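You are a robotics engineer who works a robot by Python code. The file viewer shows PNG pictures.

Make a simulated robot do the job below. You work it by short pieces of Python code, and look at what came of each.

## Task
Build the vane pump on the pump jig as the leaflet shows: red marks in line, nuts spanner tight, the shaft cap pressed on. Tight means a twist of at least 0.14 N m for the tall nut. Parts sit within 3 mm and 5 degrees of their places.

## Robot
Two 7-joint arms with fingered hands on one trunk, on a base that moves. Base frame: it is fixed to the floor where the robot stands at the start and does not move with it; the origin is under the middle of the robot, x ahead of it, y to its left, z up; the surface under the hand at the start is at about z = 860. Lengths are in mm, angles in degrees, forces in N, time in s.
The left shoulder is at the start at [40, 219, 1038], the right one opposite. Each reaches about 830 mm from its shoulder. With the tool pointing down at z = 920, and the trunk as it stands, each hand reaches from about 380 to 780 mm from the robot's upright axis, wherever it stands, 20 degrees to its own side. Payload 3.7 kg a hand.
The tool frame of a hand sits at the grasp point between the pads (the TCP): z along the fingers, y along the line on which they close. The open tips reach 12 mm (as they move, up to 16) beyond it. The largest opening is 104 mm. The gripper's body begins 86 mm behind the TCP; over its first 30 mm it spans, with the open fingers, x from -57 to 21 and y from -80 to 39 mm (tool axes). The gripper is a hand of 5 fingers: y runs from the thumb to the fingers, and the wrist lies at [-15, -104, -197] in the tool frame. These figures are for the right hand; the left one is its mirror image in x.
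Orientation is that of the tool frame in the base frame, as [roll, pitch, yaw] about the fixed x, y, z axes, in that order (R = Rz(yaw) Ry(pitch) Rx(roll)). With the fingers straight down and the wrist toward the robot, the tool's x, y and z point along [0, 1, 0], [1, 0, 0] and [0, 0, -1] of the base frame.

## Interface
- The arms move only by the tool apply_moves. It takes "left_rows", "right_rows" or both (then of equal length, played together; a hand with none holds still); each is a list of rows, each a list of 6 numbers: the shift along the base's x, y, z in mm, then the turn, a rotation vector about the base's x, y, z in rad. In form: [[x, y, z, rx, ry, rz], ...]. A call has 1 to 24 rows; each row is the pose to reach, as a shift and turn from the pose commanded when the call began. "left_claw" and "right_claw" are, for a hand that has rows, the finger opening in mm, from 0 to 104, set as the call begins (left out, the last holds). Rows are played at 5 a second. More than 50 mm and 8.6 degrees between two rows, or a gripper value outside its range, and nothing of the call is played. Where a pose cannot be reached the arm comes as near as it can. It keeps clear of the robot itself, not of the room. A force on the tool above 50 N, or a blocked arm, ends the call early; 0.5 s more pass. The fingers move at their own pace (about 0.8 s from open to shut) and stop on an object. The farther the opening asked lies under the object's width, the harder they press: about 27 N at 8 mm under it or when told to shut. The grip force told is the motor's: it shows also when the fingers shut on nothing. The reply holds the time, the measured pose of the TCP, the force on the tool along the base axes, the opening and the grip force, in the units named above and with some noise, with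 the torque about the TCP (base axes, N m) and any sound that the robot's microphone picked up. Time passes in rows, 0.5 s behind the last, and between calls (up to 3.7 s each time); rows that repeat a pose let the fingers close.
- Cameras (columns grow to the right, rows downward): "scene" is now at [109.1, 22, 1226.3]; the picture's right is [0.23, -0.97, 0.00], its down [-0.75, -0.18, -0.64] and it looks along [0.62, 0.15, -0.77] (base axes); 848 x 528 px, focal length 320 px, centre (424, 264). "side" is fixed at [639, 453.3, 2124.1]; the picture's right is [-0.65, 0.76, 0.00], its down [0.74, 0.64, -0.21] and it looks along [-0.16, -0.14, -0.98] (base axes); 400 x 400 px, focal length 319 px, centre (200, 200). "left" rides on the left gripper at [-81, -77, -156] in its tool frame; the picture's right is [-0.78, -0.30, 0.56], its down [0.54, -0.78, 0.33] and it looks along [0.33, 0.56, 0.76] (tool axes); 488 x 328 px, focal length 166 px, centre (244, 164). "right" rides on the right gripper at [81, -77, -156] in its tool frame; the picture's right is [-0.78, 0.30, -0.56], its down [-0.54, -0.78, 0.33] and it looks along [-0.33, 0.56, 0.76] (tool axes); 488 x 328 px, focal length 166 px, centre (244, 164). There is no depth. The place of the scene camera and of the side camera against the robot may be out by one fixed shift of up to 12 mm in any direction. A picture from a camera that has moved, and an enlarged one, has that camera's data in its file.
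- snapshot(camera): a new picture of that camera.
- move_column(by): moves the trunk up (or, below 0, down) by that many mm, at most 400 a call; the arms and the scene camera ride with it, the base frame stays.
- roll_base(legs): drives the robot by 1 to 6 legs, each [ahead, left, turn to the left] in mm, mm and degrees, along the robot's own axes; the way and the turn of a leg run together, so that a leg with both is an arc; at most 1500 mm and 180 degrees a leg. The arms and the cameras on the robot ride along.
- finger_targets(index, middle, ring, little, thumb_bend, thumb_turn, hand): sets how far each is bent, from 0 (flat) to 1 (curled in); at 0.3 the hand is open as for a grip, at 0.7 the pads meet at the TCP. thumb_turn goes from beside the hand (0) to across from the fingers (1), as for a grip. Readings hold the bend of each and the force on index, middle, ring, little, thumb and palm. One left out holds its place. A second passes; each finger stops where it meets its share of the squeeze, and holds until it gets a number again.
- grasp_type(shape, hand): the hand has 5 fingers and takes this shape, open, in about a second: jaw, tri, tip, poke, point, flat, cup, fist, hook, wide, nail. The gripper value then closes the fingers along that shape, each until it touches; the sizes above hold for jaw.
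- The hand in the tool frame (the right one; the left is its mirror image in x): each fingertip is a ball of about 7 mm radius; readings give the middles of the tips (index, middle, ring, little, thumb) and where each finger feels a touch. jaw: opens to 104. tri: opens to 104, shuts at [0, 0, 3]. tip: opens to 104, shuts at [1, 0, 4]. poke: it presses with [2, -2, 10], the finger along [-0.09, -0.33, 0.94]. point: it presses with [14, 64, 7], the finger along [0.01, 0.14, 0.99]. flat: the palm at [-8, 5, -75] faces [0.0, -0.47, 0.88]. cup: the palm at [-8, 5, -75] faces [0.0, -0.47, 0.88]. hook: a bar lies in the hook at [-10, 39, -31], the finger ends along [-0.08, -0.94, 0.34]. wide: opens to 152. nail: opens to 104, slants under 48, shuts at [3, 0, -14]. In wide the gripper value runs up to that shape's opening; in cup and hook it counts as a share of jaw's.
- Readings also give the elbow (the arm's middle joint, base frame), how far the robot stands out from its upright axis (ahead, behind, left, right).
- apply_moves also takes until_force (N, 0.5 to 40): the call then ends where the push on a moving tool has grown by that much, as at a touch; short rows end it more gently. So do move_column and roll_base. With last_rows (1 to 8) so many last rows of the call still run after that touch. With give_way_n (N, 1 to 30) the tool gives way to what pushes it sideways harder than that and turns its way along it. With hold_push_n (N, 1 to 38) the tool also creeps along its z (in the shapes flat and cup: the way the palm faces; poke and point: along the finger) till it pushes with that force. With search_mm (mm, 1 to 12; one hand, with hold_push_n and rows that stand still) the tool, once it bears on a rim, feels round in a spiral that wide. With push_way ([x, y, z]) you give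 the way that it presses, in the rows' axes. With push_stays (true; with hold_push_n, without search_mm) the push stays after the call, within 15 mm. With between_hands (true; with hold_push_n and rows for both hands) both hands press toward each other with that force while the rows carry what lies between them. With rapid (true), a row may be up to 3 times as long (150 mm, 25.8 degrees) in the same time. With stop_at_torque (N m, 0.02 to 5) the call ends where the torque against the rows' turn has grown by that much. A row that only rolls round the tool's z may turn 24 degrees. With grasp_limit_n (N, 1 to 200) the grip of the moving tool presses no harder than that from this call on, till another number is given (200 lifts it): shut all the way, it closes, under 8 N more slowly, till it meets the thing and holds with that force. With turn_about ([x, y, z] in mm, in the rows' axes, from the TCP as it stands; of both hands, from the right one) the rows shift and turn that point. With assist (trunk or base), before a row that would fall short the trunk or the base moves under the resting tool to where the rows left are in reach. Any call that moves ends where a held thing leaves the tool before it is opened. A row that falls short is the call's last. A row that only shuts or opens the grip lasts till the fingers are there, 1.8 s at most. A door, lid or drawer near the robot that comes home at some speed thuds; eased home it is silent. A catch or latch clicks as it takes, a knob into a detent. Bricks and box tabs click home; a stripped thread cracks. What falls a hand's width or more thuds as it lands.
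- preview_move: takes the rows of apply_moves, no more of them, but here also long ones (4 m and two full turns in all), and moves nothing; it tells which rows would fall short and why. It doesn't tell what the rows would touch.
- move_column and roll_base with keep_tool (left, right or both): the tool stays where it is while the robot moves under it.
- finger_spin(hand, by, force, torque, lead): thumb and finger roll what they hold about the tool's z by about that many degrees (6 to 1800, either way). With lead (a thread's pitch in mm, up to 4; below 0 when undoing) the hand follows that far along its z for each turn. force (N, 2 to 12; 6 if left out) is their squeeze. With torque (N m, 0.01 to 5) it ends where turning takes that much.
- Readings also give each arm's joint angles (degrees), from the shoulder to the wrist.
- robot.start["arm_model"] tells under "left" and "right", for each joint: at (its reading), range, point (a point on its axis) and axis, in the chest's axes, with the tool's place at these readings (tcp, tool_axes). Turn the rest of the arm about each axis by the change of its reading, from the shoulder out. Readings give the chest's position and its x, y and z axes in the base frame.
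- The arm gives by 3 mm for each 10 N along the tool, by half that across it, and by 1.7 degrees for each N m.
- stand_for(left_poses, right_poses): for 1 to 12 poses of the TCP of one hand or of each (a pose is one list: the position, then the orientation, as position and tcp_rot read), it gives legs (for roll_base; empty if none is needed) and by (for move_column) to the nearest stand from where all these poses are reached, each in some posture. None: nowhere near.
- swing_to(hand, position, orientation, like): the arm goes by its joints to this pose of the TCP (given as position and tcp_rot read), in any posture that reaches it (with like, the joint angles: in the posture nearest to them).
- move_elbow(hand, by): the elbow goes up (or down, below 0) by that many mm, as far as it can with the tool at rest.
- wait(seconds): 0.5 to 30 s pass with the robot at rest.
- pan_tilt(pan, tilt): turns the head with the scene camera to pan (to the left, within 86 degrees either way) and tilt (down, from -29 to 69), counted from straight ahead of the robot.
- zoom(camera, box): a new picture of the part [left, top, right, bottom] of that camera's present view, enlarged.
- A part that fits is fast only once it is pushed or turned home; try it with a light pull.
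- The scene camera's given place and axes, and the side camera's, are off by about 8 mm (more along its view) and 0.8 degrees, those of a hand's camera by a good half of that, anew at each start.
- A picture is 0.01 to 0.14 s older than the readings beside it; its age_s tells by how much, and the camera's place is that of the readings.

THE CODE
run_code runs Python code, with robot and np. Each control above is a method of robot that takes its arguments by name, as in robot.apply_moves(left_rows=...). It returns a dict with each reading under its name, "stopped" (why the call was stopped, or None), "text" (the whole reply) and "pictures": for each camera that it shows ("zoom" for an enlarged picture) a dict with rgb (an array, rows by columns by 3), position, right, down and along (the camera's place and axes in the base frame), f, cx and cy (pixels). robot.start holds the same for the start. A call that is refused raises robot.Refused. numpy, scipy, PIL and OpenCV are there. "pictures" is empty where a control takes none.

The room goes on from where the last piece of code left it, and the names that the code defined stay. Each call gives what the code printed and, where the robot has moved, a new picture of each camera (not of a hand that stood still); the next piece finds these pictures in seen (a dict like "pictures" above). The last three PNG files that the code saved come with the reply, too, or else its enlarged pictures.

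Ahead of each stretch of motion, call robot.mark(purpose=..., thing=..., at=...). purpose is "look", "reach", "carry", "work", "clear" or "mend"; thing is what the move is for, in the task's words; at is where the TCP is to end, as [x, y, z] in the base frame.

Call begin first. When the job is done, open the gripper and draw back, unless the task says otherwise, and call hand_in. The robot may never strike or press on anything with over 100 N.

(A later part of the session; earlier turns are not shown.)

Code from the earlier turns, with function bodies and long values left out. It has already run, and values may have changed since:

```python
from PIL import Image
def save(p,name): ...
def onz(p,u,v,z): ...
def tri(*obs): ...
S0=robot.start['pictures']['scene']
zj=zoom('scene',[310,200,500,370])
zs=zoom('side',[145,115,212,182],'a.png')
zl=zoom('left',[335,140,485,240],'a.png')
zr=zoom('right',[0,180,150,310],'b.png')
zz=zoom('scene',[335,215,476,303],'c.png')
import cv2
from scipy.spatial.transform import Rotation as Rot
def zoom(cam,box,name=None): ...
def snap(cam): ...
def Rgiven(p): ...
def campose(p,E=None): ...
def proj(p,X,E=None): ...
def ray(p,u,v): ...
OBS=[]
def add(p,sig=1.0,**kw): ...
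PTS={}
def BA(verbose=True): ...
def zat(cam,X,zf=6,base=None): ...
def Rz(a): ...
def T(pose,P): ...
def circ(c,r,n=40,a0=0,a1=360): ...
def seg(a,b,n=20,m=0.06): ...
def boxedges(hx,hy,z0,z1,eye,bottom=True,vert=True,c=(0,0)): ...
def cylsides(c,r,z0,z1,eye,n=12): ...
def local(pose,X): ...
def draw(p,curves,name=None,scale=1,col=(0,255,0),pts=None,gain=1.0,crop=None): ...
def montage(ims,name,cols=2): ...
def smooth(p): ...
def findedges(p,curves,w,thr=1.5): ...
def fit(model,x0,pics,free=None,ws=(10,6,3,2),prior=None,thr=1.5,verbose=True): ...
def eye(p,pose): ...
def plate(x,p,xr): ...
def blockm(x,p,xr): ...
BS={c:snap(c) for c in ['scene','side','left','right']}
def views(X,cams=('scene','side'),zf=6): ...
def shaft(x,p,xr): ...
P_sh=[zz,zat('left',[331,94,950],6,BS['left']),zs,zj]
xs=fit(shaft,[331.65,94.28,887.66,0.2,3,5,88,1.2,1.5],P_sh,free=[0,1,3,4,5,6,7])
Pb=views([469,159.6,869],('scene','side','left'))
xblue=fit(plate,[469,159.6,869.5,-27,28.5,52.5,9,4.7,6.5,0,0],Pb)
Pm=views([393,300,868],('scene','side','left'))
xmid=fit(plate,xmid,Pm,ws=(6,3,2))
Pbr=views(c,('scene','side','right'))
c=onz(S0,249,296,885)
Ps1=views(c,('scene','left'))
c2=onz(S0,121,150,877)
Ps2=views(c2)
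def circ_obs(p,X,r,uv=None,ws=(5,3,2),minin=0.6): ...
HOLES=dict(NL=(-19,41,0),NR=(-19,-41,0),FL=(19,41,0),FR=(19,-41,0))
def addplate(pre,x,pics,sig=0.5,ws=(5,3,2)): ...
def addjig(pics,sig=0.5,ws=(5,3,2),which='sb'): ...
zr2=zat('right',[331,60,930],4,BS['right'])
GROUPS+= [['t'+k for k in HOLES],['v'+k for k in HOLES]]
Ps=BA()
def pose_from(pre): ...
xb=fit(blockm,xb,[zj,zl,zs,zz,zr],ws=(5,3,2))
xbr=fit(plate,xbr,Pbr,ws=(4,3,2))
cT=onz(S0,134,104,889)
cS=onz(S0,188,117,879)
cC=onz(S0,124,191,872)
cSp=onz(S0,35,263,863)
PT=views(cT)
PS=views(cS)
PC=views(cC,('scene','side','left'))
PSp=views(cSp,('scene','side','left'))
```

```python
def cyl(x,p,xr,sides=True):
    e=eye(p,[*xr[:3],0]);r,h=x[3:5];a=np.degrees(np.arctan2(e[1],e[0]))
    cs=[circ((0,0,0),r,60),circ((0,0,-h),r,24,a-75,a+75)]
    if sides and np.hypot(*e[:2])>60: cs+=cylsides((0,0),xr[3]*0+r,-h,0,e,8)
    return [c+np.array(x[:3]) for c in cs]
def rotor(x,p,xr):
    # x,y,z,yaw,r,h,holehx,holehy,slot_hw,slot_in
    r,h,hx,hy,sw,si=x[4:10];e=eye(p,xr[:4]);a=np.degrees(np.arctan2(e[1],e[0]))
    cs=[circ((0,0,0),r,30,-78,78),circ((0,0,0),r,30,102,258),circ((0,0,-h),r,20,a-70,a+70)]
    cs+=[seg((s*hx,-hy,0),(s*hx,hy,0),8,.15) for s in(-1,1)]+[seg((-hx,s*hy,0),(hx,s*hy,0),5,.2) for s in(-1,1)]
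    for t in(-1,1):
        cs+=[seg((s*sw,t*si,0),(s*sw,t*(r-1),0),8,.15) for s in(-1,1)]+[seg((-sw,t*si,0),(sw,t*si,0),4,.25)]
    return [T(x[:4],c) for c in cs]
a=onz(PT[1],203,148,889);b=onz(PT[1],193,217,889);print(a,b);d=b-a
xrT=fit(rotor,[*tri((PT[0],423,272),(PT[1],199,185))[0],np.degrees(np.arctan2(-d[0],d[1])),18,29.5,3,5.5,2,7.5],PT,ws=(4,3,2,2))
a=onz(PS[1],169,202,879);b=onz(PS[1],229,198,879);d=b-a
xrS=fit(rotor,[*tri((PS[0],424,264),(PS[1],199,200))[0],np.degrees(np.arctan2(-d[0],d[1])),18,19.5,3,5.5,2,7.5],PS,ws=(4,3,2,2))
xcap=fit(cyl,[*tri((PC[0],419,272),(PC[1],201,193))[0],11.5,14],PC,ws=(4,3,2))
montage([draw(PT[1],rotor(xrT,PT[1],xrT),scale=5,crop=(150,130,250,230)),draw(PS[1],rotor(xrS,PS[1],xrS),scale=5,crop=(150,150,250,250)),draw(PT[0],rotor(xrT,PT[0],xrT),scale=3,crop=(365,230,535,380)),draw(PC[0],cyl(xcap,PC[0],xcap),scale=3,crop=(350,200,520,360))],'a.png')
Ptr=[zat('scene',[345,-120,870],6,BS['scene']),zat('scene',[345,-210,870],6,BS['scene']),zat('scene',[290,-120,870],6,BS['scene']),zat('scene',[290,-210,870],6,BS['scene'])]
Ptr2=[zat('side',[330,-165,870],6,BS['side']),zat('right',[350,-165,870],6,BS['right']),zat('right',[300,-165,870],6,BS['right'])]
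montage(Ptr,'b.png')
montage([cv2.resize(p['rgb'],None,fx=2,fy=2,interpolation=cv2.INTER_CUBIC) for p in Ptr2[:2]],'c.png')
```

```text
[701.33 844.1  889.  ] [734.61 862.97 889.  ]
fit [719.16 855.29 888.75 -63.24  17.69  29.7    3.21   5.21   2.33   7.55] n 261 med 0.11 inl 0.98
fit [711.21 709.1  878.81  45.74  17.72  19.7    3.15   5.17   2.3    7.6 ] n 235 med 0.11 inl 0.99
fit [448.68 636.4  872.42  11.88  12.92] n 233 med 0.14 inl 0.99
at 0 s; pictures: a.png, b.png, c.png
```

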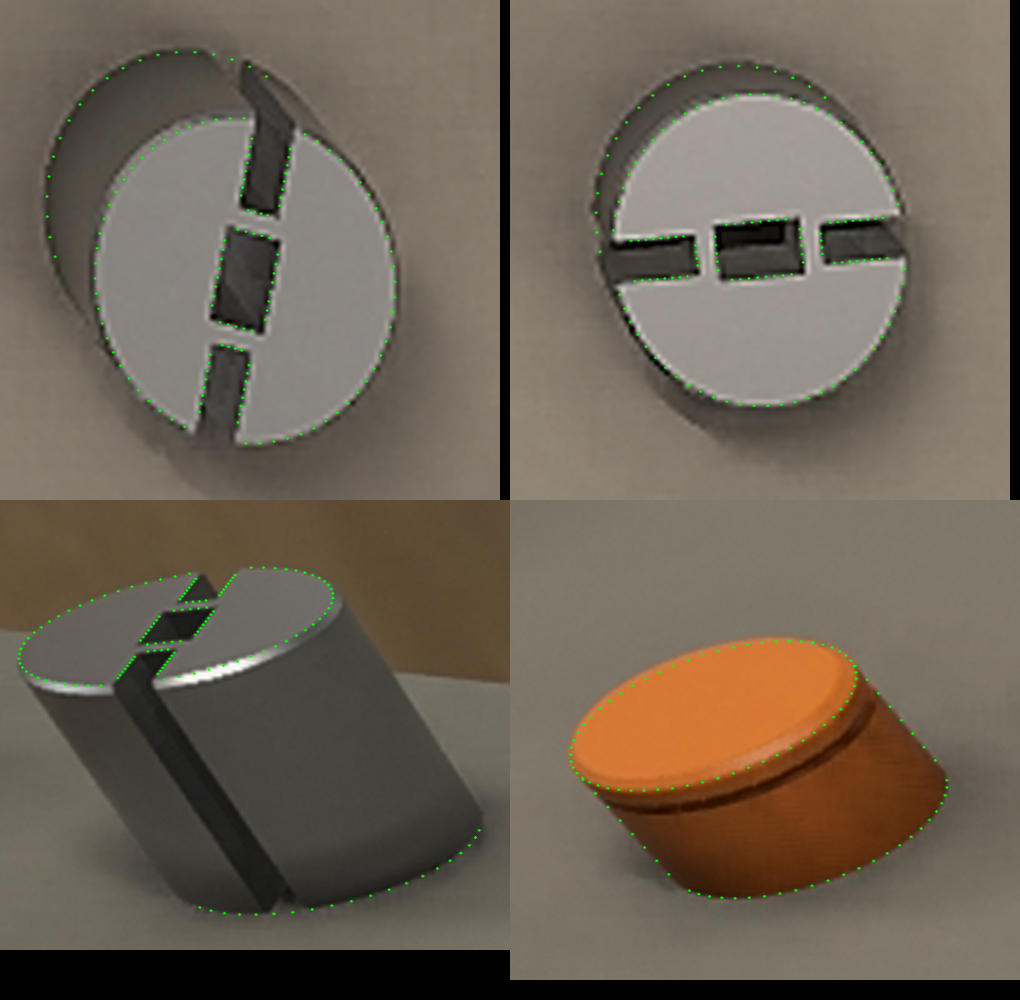

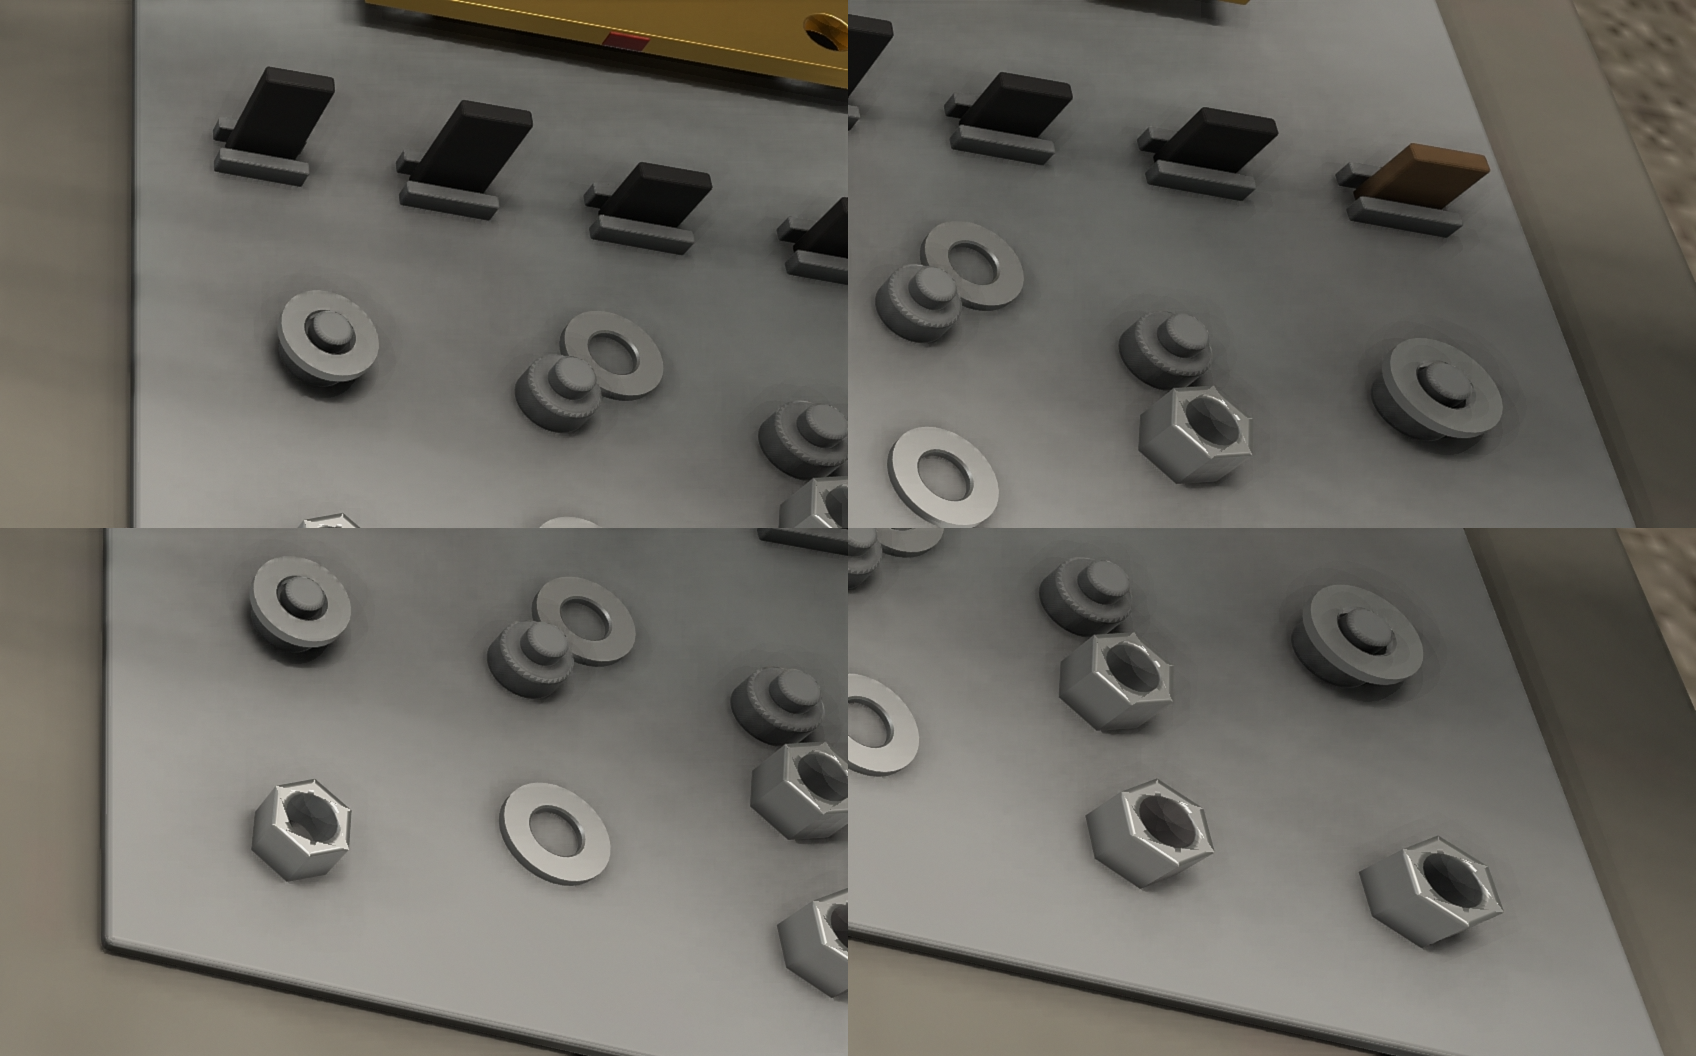

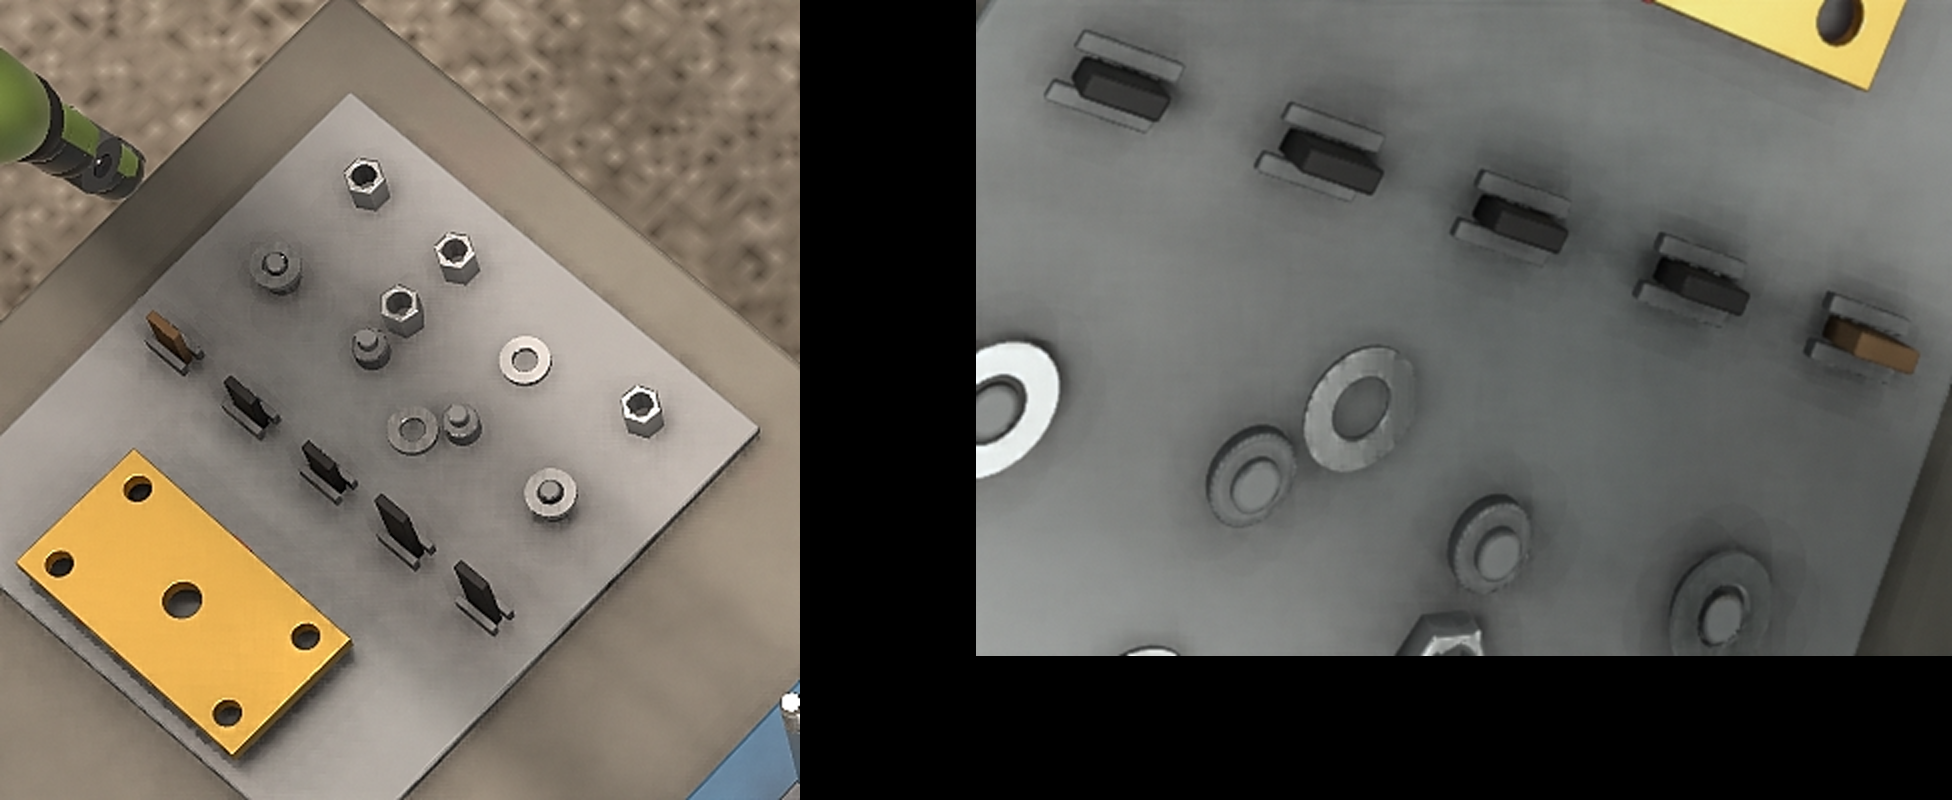

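```python
def vane(x,p,xr):
    e=eye(p,xr[:4]);hx,hy,h=x[4:7]
    cs=boxedges(hx,hy,-h,0,e,bottom=False)
    return [T(x[:4],c) for c in cs]
def washer(x,p,xr):
    return [circ(x[:3],x[3],48),circ(x[:3],x[4],32)]
def hexv(af,yaw=0):
    # yaw=0: flats face +-x
    R=af/2/np.cos(np.pi/6);a=np.radians(30+60*np.arange(6)+yaw);return np.stack([R*np.cos(a),R*np.sin(a)],1)
def nut(x,p,xr):
    e=eye(p,xr[:4]);af,h,ri=x[4:7];V=hexv(af);cs=[circ((0,0,0),ri,24)]
    n=[np.array([np.cos(np.radians(60+60*i)),np.sin(np.radians(60+60*i))]) for i in range(6)]
    vis=[np.dot(n[i],e[:2]-n[i]*6.5)>0.1*np.hypot(*e[:2]) for i in range(6)]
    for i in range(6):
        a,b=V[i],V[(i+1)%6];cs.append(seg((*a,0),(*b,0),8,.15))
        if vis[i]: cs.append(seg((*a,-h),(*b,-h),8,.15))
        if vis[i] or vis[i-1]: cs.append(seg((*a,-h),(*a,0),6,.2))
    return [T(x[:4],c) for c in cs]
sd=Ptr2[0];rc=Ptr2[1];rc2=Ptr2[2]
VANE=[]
for (pi,u,v),(us,vs) in zip([(0,300,76),(0,495,110),(0,674,172),(1,392,118),(1,601,156)],[(468,573),(390,507),(315,453),(238,388),(160,324)]):
    X,e=tri((Ptr[pi],u,v),(sd,us/2,vs/2));h=X[2]-866
    VANE.append(fit(vane,[*X,-1,1.7,6,h],[Ptr[pi],sd,rc],free=range(6),ws=(3,2,2)))
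WASH=[]
for (pi,u,v),(us,vs) in zip([(0,329,333),(0,614,353),(2,556,303),(1,593,384)],[(551,493),(412,430),(525,360),(276,266)]):
    X,e=tri((Ptr[pi],u,v),(sd,us/2,vs/2))
    WASH.append(fit(washer,[*X,8.8,4.3],[Ptr[pi],sd,rc,rc2],ws=(3,2,2)))
NUT=[]
for (pi,u,v),(us,vs) in zip([(2,313,288),(3,285,139),(3,321,293),(3,605,353)],[(641,403),(399,302),(454,249),(364,175)]):
    X,e=tri((Ptr[pi],u,v),(sd,us/2,vs/2));best=None
    for y in range(-30,30,5):
        x=np.array([*X,y,13,13,4.2]);sc=0
        for p in [Ptr[pi],sd,rc2]:
            Q,N,ok=findedges(p,nut(x,p,x),3,3);sc+=(ok&(np.abs(((proj(p,np.concatenate(nut(x,p,x)))-Q)*N).sum(1))<1.5)).sum()
        if best is None or sc>best[0]: best=(sc,x)
    NUT.append(fit(nut,best[1],[Ptr[pi],sd,rc2],ws=(3,2,2)))
xs=fit(shaft,[332.18,94.9,889.5,0,2.6,4.7,93,1.0,1.5],P_sh,free=[0,1,3,4,5,6,7],ws=(4,3,2))
montage([draw(p,sum([vane(x,p,x) for x in VANE]+[washer(x,p,x) for x in WASH]+[nut(x,p,x) for x in NUT],[])) for p in Ptr],'a.png')
montage([draw(zz,shaft(xs,zz,xs),scale=4,crop=(330,130,460,260)),draw(P_sh[1],shaft(xs,P_sh[1],xs),scale=3)],'b.png')
```

```text
Traceback (most recent call last):
  File "code16", line 24, in <module>
    VANE.append(fit(vane,[*X,-1,1.7,6,h],[Ptr[pi],sd,rc],free=range(6),ws=(3,2,2)))
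                ~~~^^^^^^^^^^^^^^^^^^^^^^^^^^^^^^^^^^^^^^^^^^^^^^^^^^^^^^^^^^^^^^^
  File "code10", line 81, in fit
    s=least_squares(f,x[free],loss='cauchy',f_scale=max(w/4,0.6));x[free]=s.x
  File "code10", line 78, in f
    uv=proj(p,np.concatenate(model(xx,p,xr)));r.append(((uv-Q)*N).sum(1)[ok])
                                                         ~~^~
ValueError: operands could not be broadcast together with shapes (92,2) (98,2)
at 0 s; pictures: none, as the robot has not moved
```

```python
def boxedges(hx,hy,z0,z1,eye,bottom=True,vert=True,c=(0,0),vd=(28.7,52.7)):
    C=[(c[0]-hx,c[1]-hy),(c[0]+hx,c[1]-hy),(c[0]+hx,c[1]+hy),(c[0]-hx,c[1]+hy)];N=[(0,-1),(1,0),(0,1),(-1,0)];out=[]
    vis=[np.dot(N[i],eye[:2])>vd[1-i%2]+0.03*abs(eye[2]) for i in range(4)]
    for i in range(4):
        a,b=C[i],C[(i+1)%4];out.append(seg((*a,z1),(*b,z1)))
        if vis[i] and bottom: out.append(seg((*a,z0),(*b,z0)))
        if vert and (vis[i] or vis[i-1]): out.append(seg((*a,z0),(*a,z1),6,0.2))
    return out
def vane(x,p,xr):
    e=eye(p,xr[:4]);hx,hy,h=x[4:7]
    return [T(x[:4],c) for c in boxedges(hx,hy,-h,0,e,bottom=False,vd=(2,6))]
VANE=[]
for (pi,u,v),(us,vs) in zip([(0,300,76),(0,495,110),(0,674,172),(1,392,118),(1,601,156)],[(468,573),(390,507),(315,453),(238,388),(160,324)]):
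    X,e=tri((Ptr[pi],u,v),(sd,us/2,vs/2));h=X[2]-866
    VANE.append(fit(vane,[*X,-1,1.7,6,h],[Ptr[pi],sd,rc],free=range(6),ws=(3,2,2)))
WASH=[]
for (pi,u,v),(us,vs) in zip([(0,329,333),(0,614,353),(2,556,303),(1,593,384)],[(551,493),(412,430),(525,360),(276,266)]):
    X,e=tri((Ptr[pi],u,v),(sd,us/2,vs/2))
    WASH.append(fit(washer,[*X,8.8,4.3],[Ptr[pi],sd,rc,rc2],ws=(3,2,2)))
NUT=[]
for (pi,u,v),(us,vs) in zip([(2,313,288),(3,285,139),(3,321,293),(3,605,353)],[(641,403),(399,302),(454,249),(364,175)]):
    X,e=tri((Ptr[pi],u,v),(sd,us/2,vs/2));best=None
    for y in range(-30,30,5):
        x=np.array([*X,y,13,13,4.2]);sc=0
        for p in [Ptr[pi],sd,rc2]:
            Q,N,ok=findedges(p,nut(x,p,x),3,3);sc+=(ok&(np.abs(((proj(p,np.concatenate(nut(x,p,x)))-Q)*N).sum(1))<1.5)).sum()
        if best is None or sc>best[0]: best=(sc,x)
    NUT.append(fit(nut,best[1],[Ptr[pi],sd,rc2],ws=(3,2,2)))
xs=fit(shaft,[332.18,94.9,889.5,0,2.6,4.7,93,1.0,1.5],P_sh,free=[0,1,3,4,5,6,7],ws=(4,3,2))
montage([draw(p,sum([vane(x,p,x) for x in VANE]+[washer(x,p,x) for x in WASH]+[nut(x,p,x) for x in NUT],[])) for p in Ptr],'a.png')
montage([draw(zz,shaft(xs,zz,xs),scale=4,crop=(330,130,460,260)),draw(P_sh[1],shaft(xs,P_sh[1],xs),scale=2)],'b.png')
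```

```text
fit [367.09 -89.96 894.18   0.76   1.78   6.43  28.92] n 225 med 0.1 inl 0.97
fit [ 367.1  -127.3   894.24    0.63    1.77    6.47   28.81] n 211 med 0.13 inl 0.97
fit [ 367.1  -164.75  884.22    1.26    1.8     6.47   18.69] n 227 med 0.14 inl 0.97
fit [ 367.15 -202.16  884.21    1.05    1.79    6.48   18.63] n 225 med 0.15 inl 0.98
fit [ 367.24 -239.7   883.95    0.21    1.98    6.64   17.77] n 224 med 0.1 inl 0.95
fit [322.27 -98.92 875.21   9.02   4.68] n 256 med 0.12 inl 1.0
fit [ 334.62 -155.43  867.18    8.97    4.74] n 264 med 0.1 inl 0.97
fit [ 289.1  -143.88  867.17    8.99    4.73] n 229 med 0.09 inl 1.0
fit [ 322.67 -230.84  875.2     9.04    4.23] n 185 med 0.34 inl 0.89
fit [277.56 -97.55 876.67  22.97  12.91  12.17   4.38] n 183 med 0.19 inl 0.93
fit [ 305.   -187.35  876.76   16.91   12.93   11.99    4.35] n 237 med 0.24 inl 0.9
fit [ 277.35 -186.83  876.89  -29.83   12.88   12.16    4.36] n 208 med 0.2 inl 0.93
fit [ 277.36 -230.78  876.74   30.19   13.04   11.87    4.32] n 185 med 0.12 inl 0.88
fit [332.2   94.92 889.5    1.18   3.     4.96  92.29   1.26   1.5 ] n 406 med 0.14 inl 1.0
at 0 s; pictures: a.png, b.png
```

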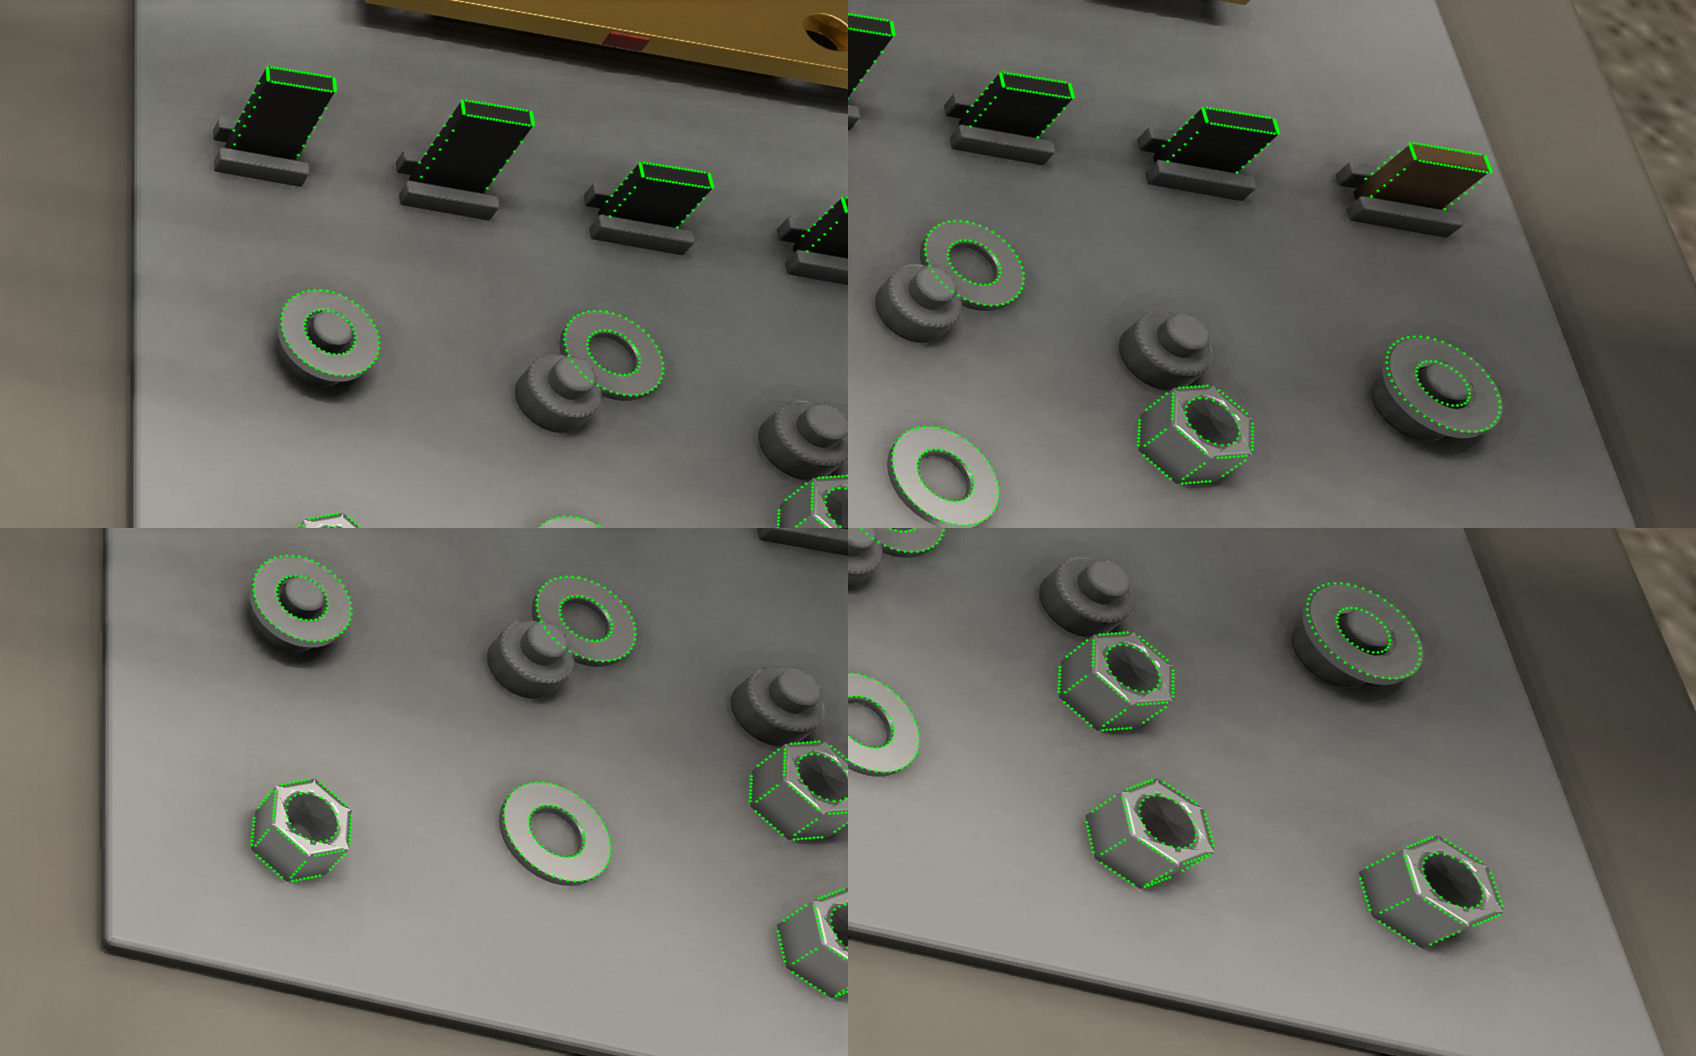

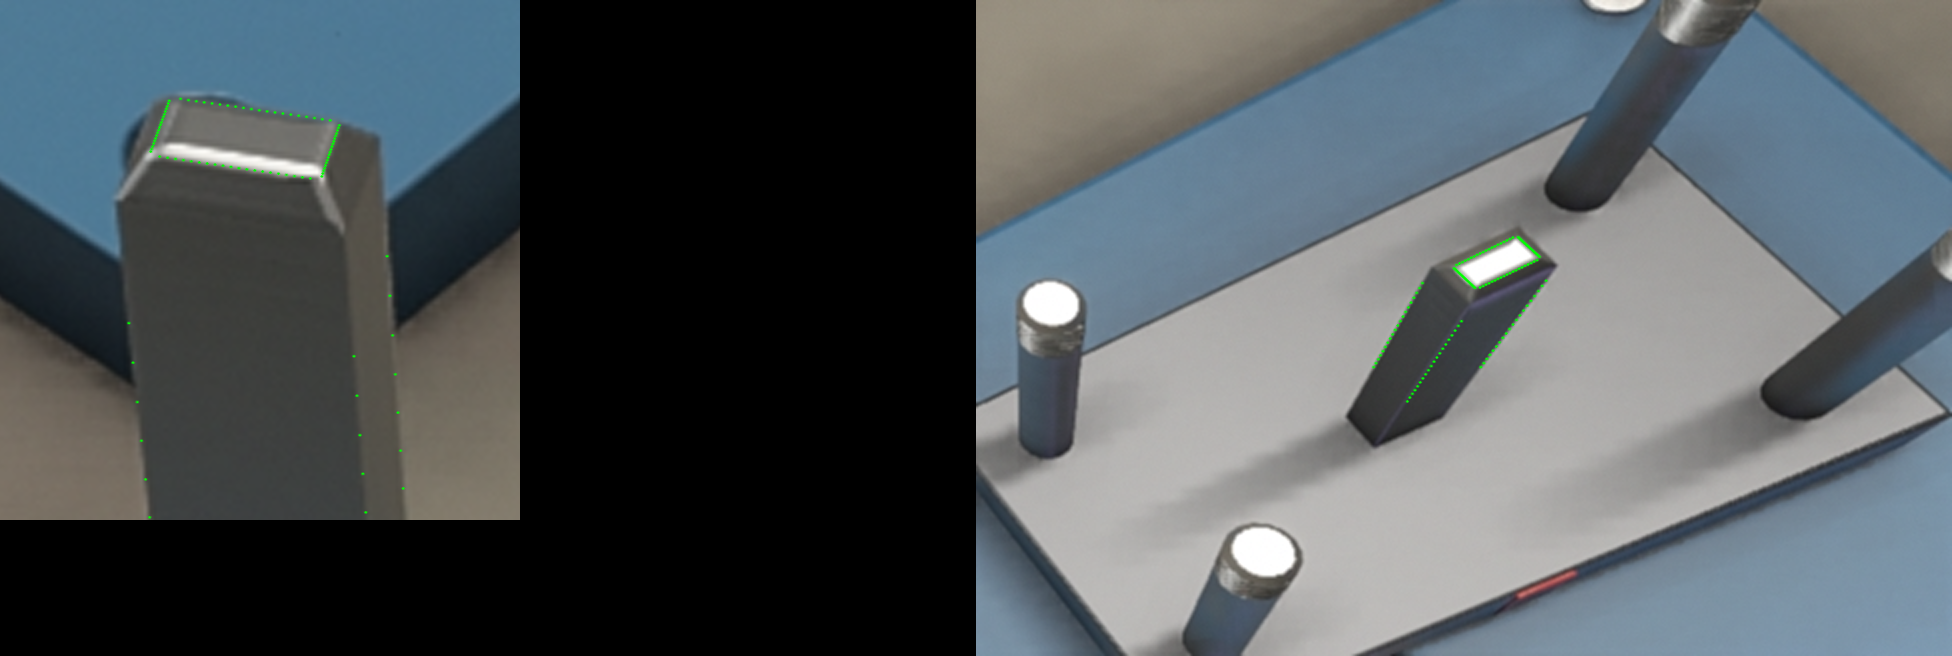

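```python
za=zoom('side',[130,0,400,270]);zb=zoom('side',[200,0,340,140])
def grid(p,z=0,xs=range(-1000,900,200),ys=range(-1000,1300,200),scale=2):
    im=np.ascontiguousarray(cv2.resize(p['rgb'],None,fx=scale,fy=scale,interpolation=cv2.INTER_CUBIC))
    o,R=campose(p)
    for x in xs:
        for y in ys:
            if (np.array([x,y,z])-o)@R[:,2]<50: continue
            u=proj(p,[x,y,z])*scale
            if 0<u[0]<im.shape[1] and 0<u[1]<im.shape[0]:
                cv2.circle(im,tuple(u.astype(int)),3,(255,255,0),-1);cv2.putText(im,f'{x},{y}',tuple(u.astype(int)+3),0,0.38,(255,255,0),1)
    return im
Image.fromarray(grid(za,scale=2.5)).save('a.png');Image.fromarray(grid(S0,scale=1.5)).save('b.png')
def P(x,y,z,psi=0): return [x,y,z,180,0,90+psi]
r=robot.stand_for(right_poses=[P(436,-165,879),P(332,95,1000),P(332,95,915),P(277,-98,875,20),P(277,-231,875,-30),P(367,-90,890),P(313,136,975),P(351,54,975)],left_poses=[P(288,284,880,-12),P(400,303,870),P(470,160,870,-28),P(332,95,1000),P(332,95,915)])
print(r['text'])
for pose in [P(719,855,885,-63),P(719,855,885,-30),P(719,855,885,27),P(711,709,875,46),P(556,744,875,0)]:
    print(pose,robot.stand_for(left_poses=[pose])['text'])
```

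```text
legs: [[-75.0, 0.0, 0.0]]
by: -100.0
[719, 855, 885, 180, 0, 27] legs: [[150.0, 600.0, 0.0], [0.0, 0.0, -15.0]]
by: 100.0
[719, 855, 885, 180, 0, 60] legs: [[150.0, 525.0, 0.0]]
by: 100.0
[719, 855, 885, 180, 0, 117] legs: [[150.0, 375.0, 0.0]]
by: 100.0
[711, 709, 875, 180, 0, 136] legs: [[150.0, 225.0, 0.0]]
by: 100.0
[556, 744, 875, 180, 0, 90] legs: [[75.0, 225.0, 0.0]]
by: 0.0
at 0 s; pictures: scene, side, a.png, b.png
```

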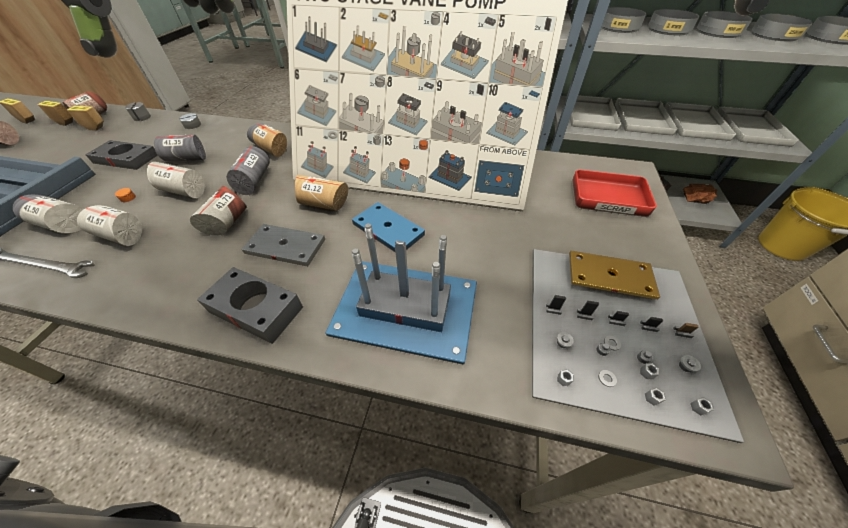

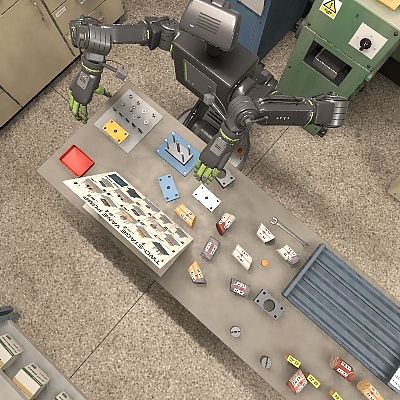

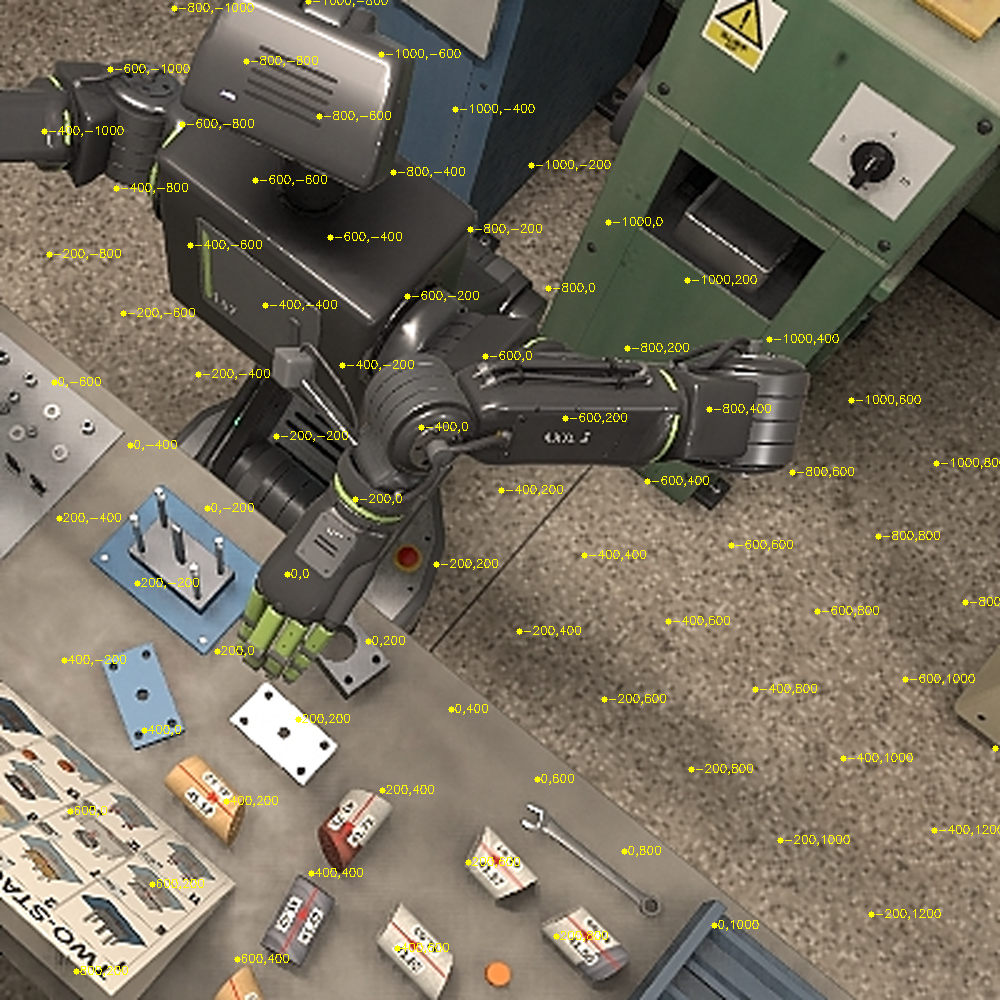

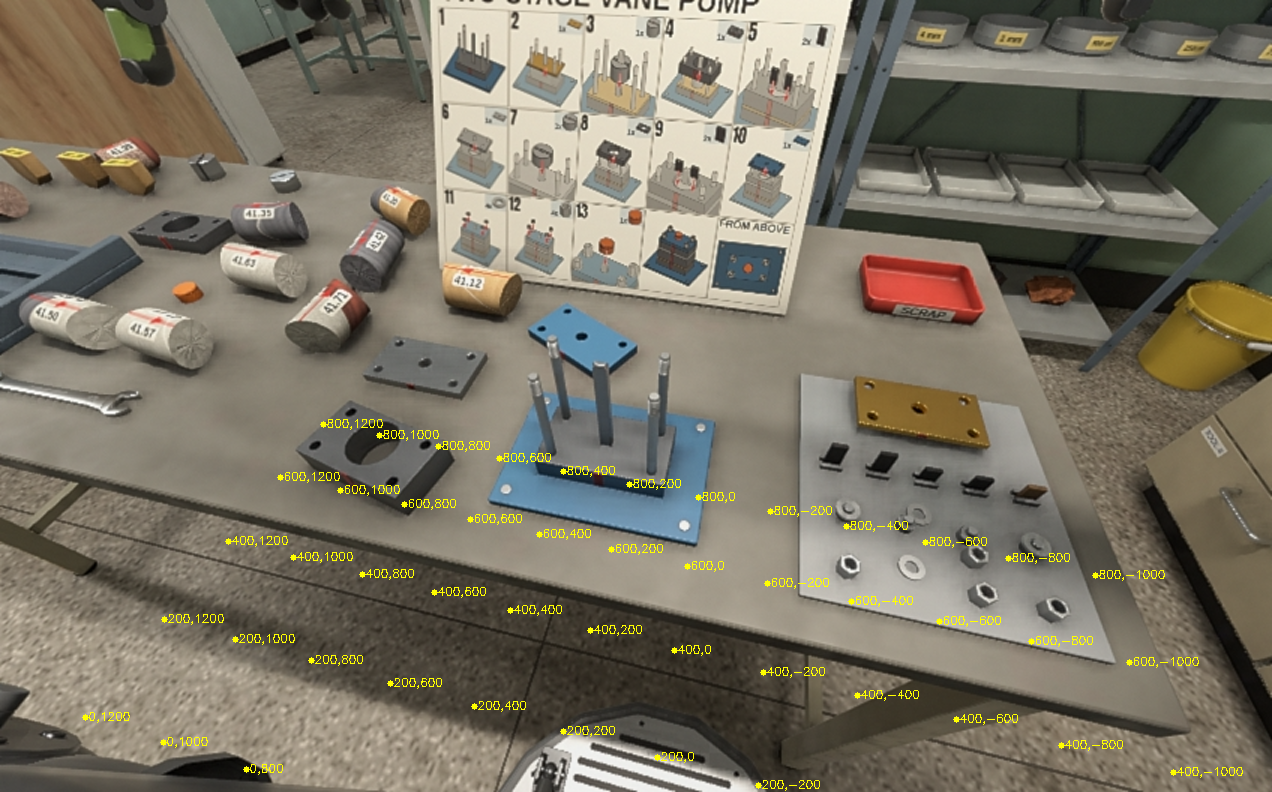

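```python
AM=robot.start['arm_model']
def fk(hand,q):
    m=AM[hand];R=np.eye(3);t=np.zeros(3);pts=[];ax=[]
    for i in range(7):
        a=np.array(m['axis'][i]);a/=np.linalg.norm(a);p=np.array(m['point'][i]);pts.append(R@p+t);ax.append(R@a)
        Ri=Rot.from_rotvec(a*np.radians(q[i]-m['at'][i])).as_matrix()
        t=t+R@(p-Ri@p);R=R@Ri
    return R@np.array(m['tcp'])+t,R@np.array(m['tool_axes']).T,np.array(pts),np.array(ax)
RD=np.array([[0,1,0],[1,0,0],[0,0,-1.]]).T
def Rt(psi,tilt=(0,0)): return Rot.from_rotvec(np.radians([tilt[0],tilt[1],0])).as_matrix()@Rz(psi)@RD
def ik(hand,pos,R,base=(0,0,0),cz=1037,q0=None,reg=0.002,iters=60):
    m=AM[hand];lo,hi=np.array(m['range']).T
    Rb=Rz(base[2]);p=Rb.T@(np.array(pos)-np.array([base[0]+1.9,base[1]+1.2,cz]));R=Rb.T@R
    q=np.array(m['at'] if q0 is None else q0,float);mid=(lo+hi)/2;rg=(hi-lo)/2
    for it in range(iters):
        t,Rq,pts,ax=fk(hand,q)
        e=np.r_[p-t,200*Rot.from_matrix(R@Rq.T).as_rotvec()]
        J=np.r_[np.cross(ax,t-pts).T,200*ax.T]
        Jp=J.T@np.linalg.inv(J@J.T+25*np.eye(6))
        g=-((q-mid)/rg)**5*(0.15 if it<iters-10 else 0)
        dq=np.degrees(Jp@e+(np.eye(7)-np.linalg.pinv(J)@J)@g);dq*=min(1,15/(np.abs(dq).max()+1e-9));q=np.clip(q+dq,lo,hi)
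    return q,np.linalg.norm(e),np.minimum(q-lo,hi-q).min(),Rb@pts[3]+[base[0],base[1],cz]
for cz in (937,1037,1137):
  for base in [(-100,0,0),(-140,0,0)]:
    print('cz',cz,base)
    for h,pos,psi in [('right',(436,-165,879),0),('right',(332,95,1000),0),('right',(332,95,915),0),('right',(277,-98,875),20),('right',(277,-231,875),-30),('right',(313,136,975),30),('left',(288,284,880),-12),('left',(332,95,1000),0),('left',(332,95,915),0)]:
        q,e,m,el=ik(h,pos,Rt(psi),base,cz);print('  ',h,pos,psi,q.round(0),round(e,1),round(m),el.round(0))
print(onz(za,165/2.5,150/2.5,1110),onz(za,385/2.5,315/2.5,1110), onz(S0,440,397,859.3),onz(S0,0,300,859.3))
```

```text
cz 937 (-100, 0, 0)
   right (436, -165, 879) 0 [106.  43. -85. 102.  73. -84.  59.] 0.0 31 [ 176. -421. 1005.]
   right (332, 95, 1000) 0 [132.   1. -90.  81.  95. -91.  80.] 0.0 24 [ 176. -206. 1150.]
   right (332, 95, 915) 0 [124.   2. -93.  93.  87. -87.  91.] 0.0 25 [ 203. -214. 1115.]
   right (277, -98, 875) 20 [112.  47. -82. 132.  83. -83.  68.] 0.0 12 [ 154. -437. 1026.]
   right (277, -231, 875) -30 [ 129.   56. -100.  134.   85. -101.  102.] 0.0 10 [  91. -473. 1055.]
   right (313, 136, 975) 30 [122.   3. -81.  87.  90. -81.  59.] 0.0 26 [ 208. -216. 1107.]
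   left (288, 284, 880) -12 [ -5. 111.  26. 129.  97. -62.  38.] 0.0 15 [ -33.  512. 1056.]
   left (332, 95, 1000) 0 [-34. 147.  72. 105. 104. -79.  69.] 4.3 0 [  98.  375. 1164.]
   left (332, 95, 915) 0 [-39. 146.  67. 117.  94. -71.  80.] 0.0 1 [ 116.  379. 1147.]
cz 937 (-140, 0, 0)
   right (436, -165, 879) 0 [103.  39. -83.  92.  71. -83.  53.] 0.0 32 [ 153. -402.  998.]
   right (332, 95, 1000) 0 [128.  -1. -90.  73.  91. -91.  74.] 0.0 22 [ 148. -197. 1134.]
   right (332, 95, 915) 0 [120.   2. -93.  85.  84. -87.  84.] 0.0 25 [ 174. -210. 1097.]
   right (277, -98, 875) 20 [108.  45. -82. 124.  80. -82.  62.] 0.0 20 [ 124. -431. 1014.]
   right (277, -231, 875) -30 [ 125.   54. -100.  127.   80.  -99.   98.] 0.0 16 [  68. -464. 1050.]
   right (313, 136, 975) 30 [119.   1. -81.  79.  88. -81.  52.] 0.0 24 [ 176. -208. 1093.]
   left (288, 284, 880) -12 [-16. 116.  32. 121.  98. -57.  36.] 0.0 23 [ -44.  500. 1074.]
   left (332, 95, 1000) 0 [-40. 147.  74.  98. 100. -80.  65.] 18.0 0 [  80.  375. 1148.]
   left (332, 95, 915) 0 [-44. 147.  68. 109.  92. -71.  75.] 5.2 0 [  95.  376. 1133.]
cz 1037 (-100, 0, 0)
   right (436, -165, 879) 0 [ 89.  45. -82. 107.  59. -80.  63.] 0.0 35 [ 178. -429. 1037.]
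   right (332, 95, 1000) 0 [123.   2. -94.  95.  85. -87.  92.] 0.0 25 [ 207. -214. 1208.]
   right (332, 95, 915) 0 [112.   2. -97. 101.  74. -86. 100.] 0.0 25 [ 235. -211. 1155.]
   right (277, -98, 875) 20 [ 93.  48. -84. 138.  62. -82.  72.] 0.0 6 [ 167. -441. 1050.]
   right (277, -231, 875) -30 [ 108.   58. -100.  141.   65.  -99.  110.] 0.0 3 [ 115. -479. 1090.]
   right (313, 136, 975) 30 [111.   4. -86.  98.  78. -77.  68.] 0.0 27 [ 235. -223. 1153.]
   left (288, 284, 880) -12 [-12. 108.  13. 135.  76. -50.  48.] 0.0 9 [ -21.  519. 1134.]
   left (332, 95, 1000) 0 [-40. 146.  66. 119.  92. -70.  82.] 0.0 1 [ 121.  379. 1243.]
   left (332, 95, 915) 0 [-49. 147.  61. 126.  76. -66.  95.] 1.3 0 [ 153.  376. 1212.]
cz 1037 (-140, 0, 0)
   right (436, -165, 879) 0 [ 88.  41. -80.  97.  59. -78.  57.] 0.0 37 [ 153. -411. 1031.]
   right (332, 95, 1000) 0 [119.   2. -93.  87.  82. -86.  86.] 0.0 25 [ 178. -211. 1189.]
   right (332, 95, 915) 0 [108.   2. -96.  93.  71. -85.  93.] 0.0 25 [ 202. -213. 1134.]
   right (277, -98, 875) 20 [ 90.  46. -82. 130.  62. -80.  65.] 0.0 14 [ 132. -436. 1039.]
   right (277, -231, 875) -30 [105.  56. -99. 133.  63. -97. 105.] 0.0 11 [  87. -472. 1083.]
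   right (313, 136, 975) 30 [108.   4. -85.  90.  76. -77.  61.] 0.0 27 [ 202. -220. 1136.]
   left (288, 284, 880) -12 [-23. 115.  20. 127.  78. -43.  48.] 0.0 17 [ -27.  502. 1162.]
   left (332, 95, 1000) 0 [-45. 147.  67. 111.  90. -70.  77.] 4.6 0 [  99.  376. 1229.]
   left (332, 95, 915) 0 [-53. 147.  62. 117.  76. -65.  88.] 6.0 0 [ 125.  376. 1196.]
cz 1137 (-100, 0, 0)
   right (436, -165, 879) 0 [ 72.  44. -78. 107.  45. -75.  64.] 0.0 37 [ 170. -427. 1067.]
   right (332, 95, 1000) 0 [110.   2. -98. 101.  72. -86. 101.] 0.0 25 [ 239. -211. 1243.]
   right (332, 95, 915) 0 [ 95.   2. -99. 102.  56. -88. 104.] 0.0 25 [ 256. -209. 1161.]
   right (277, -98, 875) 20 [ 68.  48. -83. 137.  39. -81.  70.] 0.0 7 [ 153. -441. 1055.]
   right (277, -231, 875) -30 [  78.   58.  -93.  140.   41. -100.  110.] 0.0 4 [ 118. -479. 1097.]
   right (313, 136, 975) 30 [ 97.   4. -90. 103.  61. -77.  74.] 0.0 27 [ 255. -223. 1174.]
   left (288, 284, 880) -12 [-34. 112.  10. 134.  44. -38.  71.] 0.0 10 [  25.  511. 1229.]
   left (332, 95, 1000) 0 [-51. 147.  60. 126.  73. -66.  97.] 2.4 0 [ 160.  376. 1303.]
   left (332, 95, 915) 0 [-66. 147.  58. 127.  56. -68. 106.] 9.5 0 [ 194.  377. 1243.]
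cz 1137 (-140, 0, 0)
   right (436, -165, 879) 0 [ 73.  40. -77.  96.  46. -72.  59.] 0.0 43 [ 145. -409. 1065.]
   right (332, 95, 1000) 0 [106.   2. -96.  94.  68. -85.  93.] 0.0 25 [ 205. -213. 1223.]
   right (332, 95, 915) 0 [ 91.   2. -96.  95.  54. -86.  96.] 0.0 25 [ 217. -213. 1144.]
   right (277, -98, 875) 20 [ 69.  46. -81. 129.  42. -77.  64.] 0.0 15 [ 118. -435. 1055.]
   right (277, -231, 875) -30 [ 78.  56. -91. 132.  42. -97. 105.] 0.0 12 [  89. -472. 1097.]
   right (313, 136, 975) 30 [ 94.   4. -88.  96.  61. -75.  65.] 0.0 27 [ 216. -223. 1159.]
   left (288, 284, 880) -12 [-41. 120.  16. 127.  47. -32.  73.] 0.0 17 [  21.  490. 1248.]
   left (332, 95, 1000) 0 [-55. 147.  61. 118.  73. -65.  90.] 6.8 0 [ 130.  376. 1289.]
   left (332, 95, 915) 0 [-66. 147.  58. 119.  58. -64.  99.] 18.5 0 [ 155.  377. 1240.]
[  81.9  -133.21 1110.  ] [  77.73  141.37 1110.  ] [232.2   30.67 859.3 ] [227.69 628.68 859.3 ]
at 0 s; pictures: none, as the robot has not moved
```

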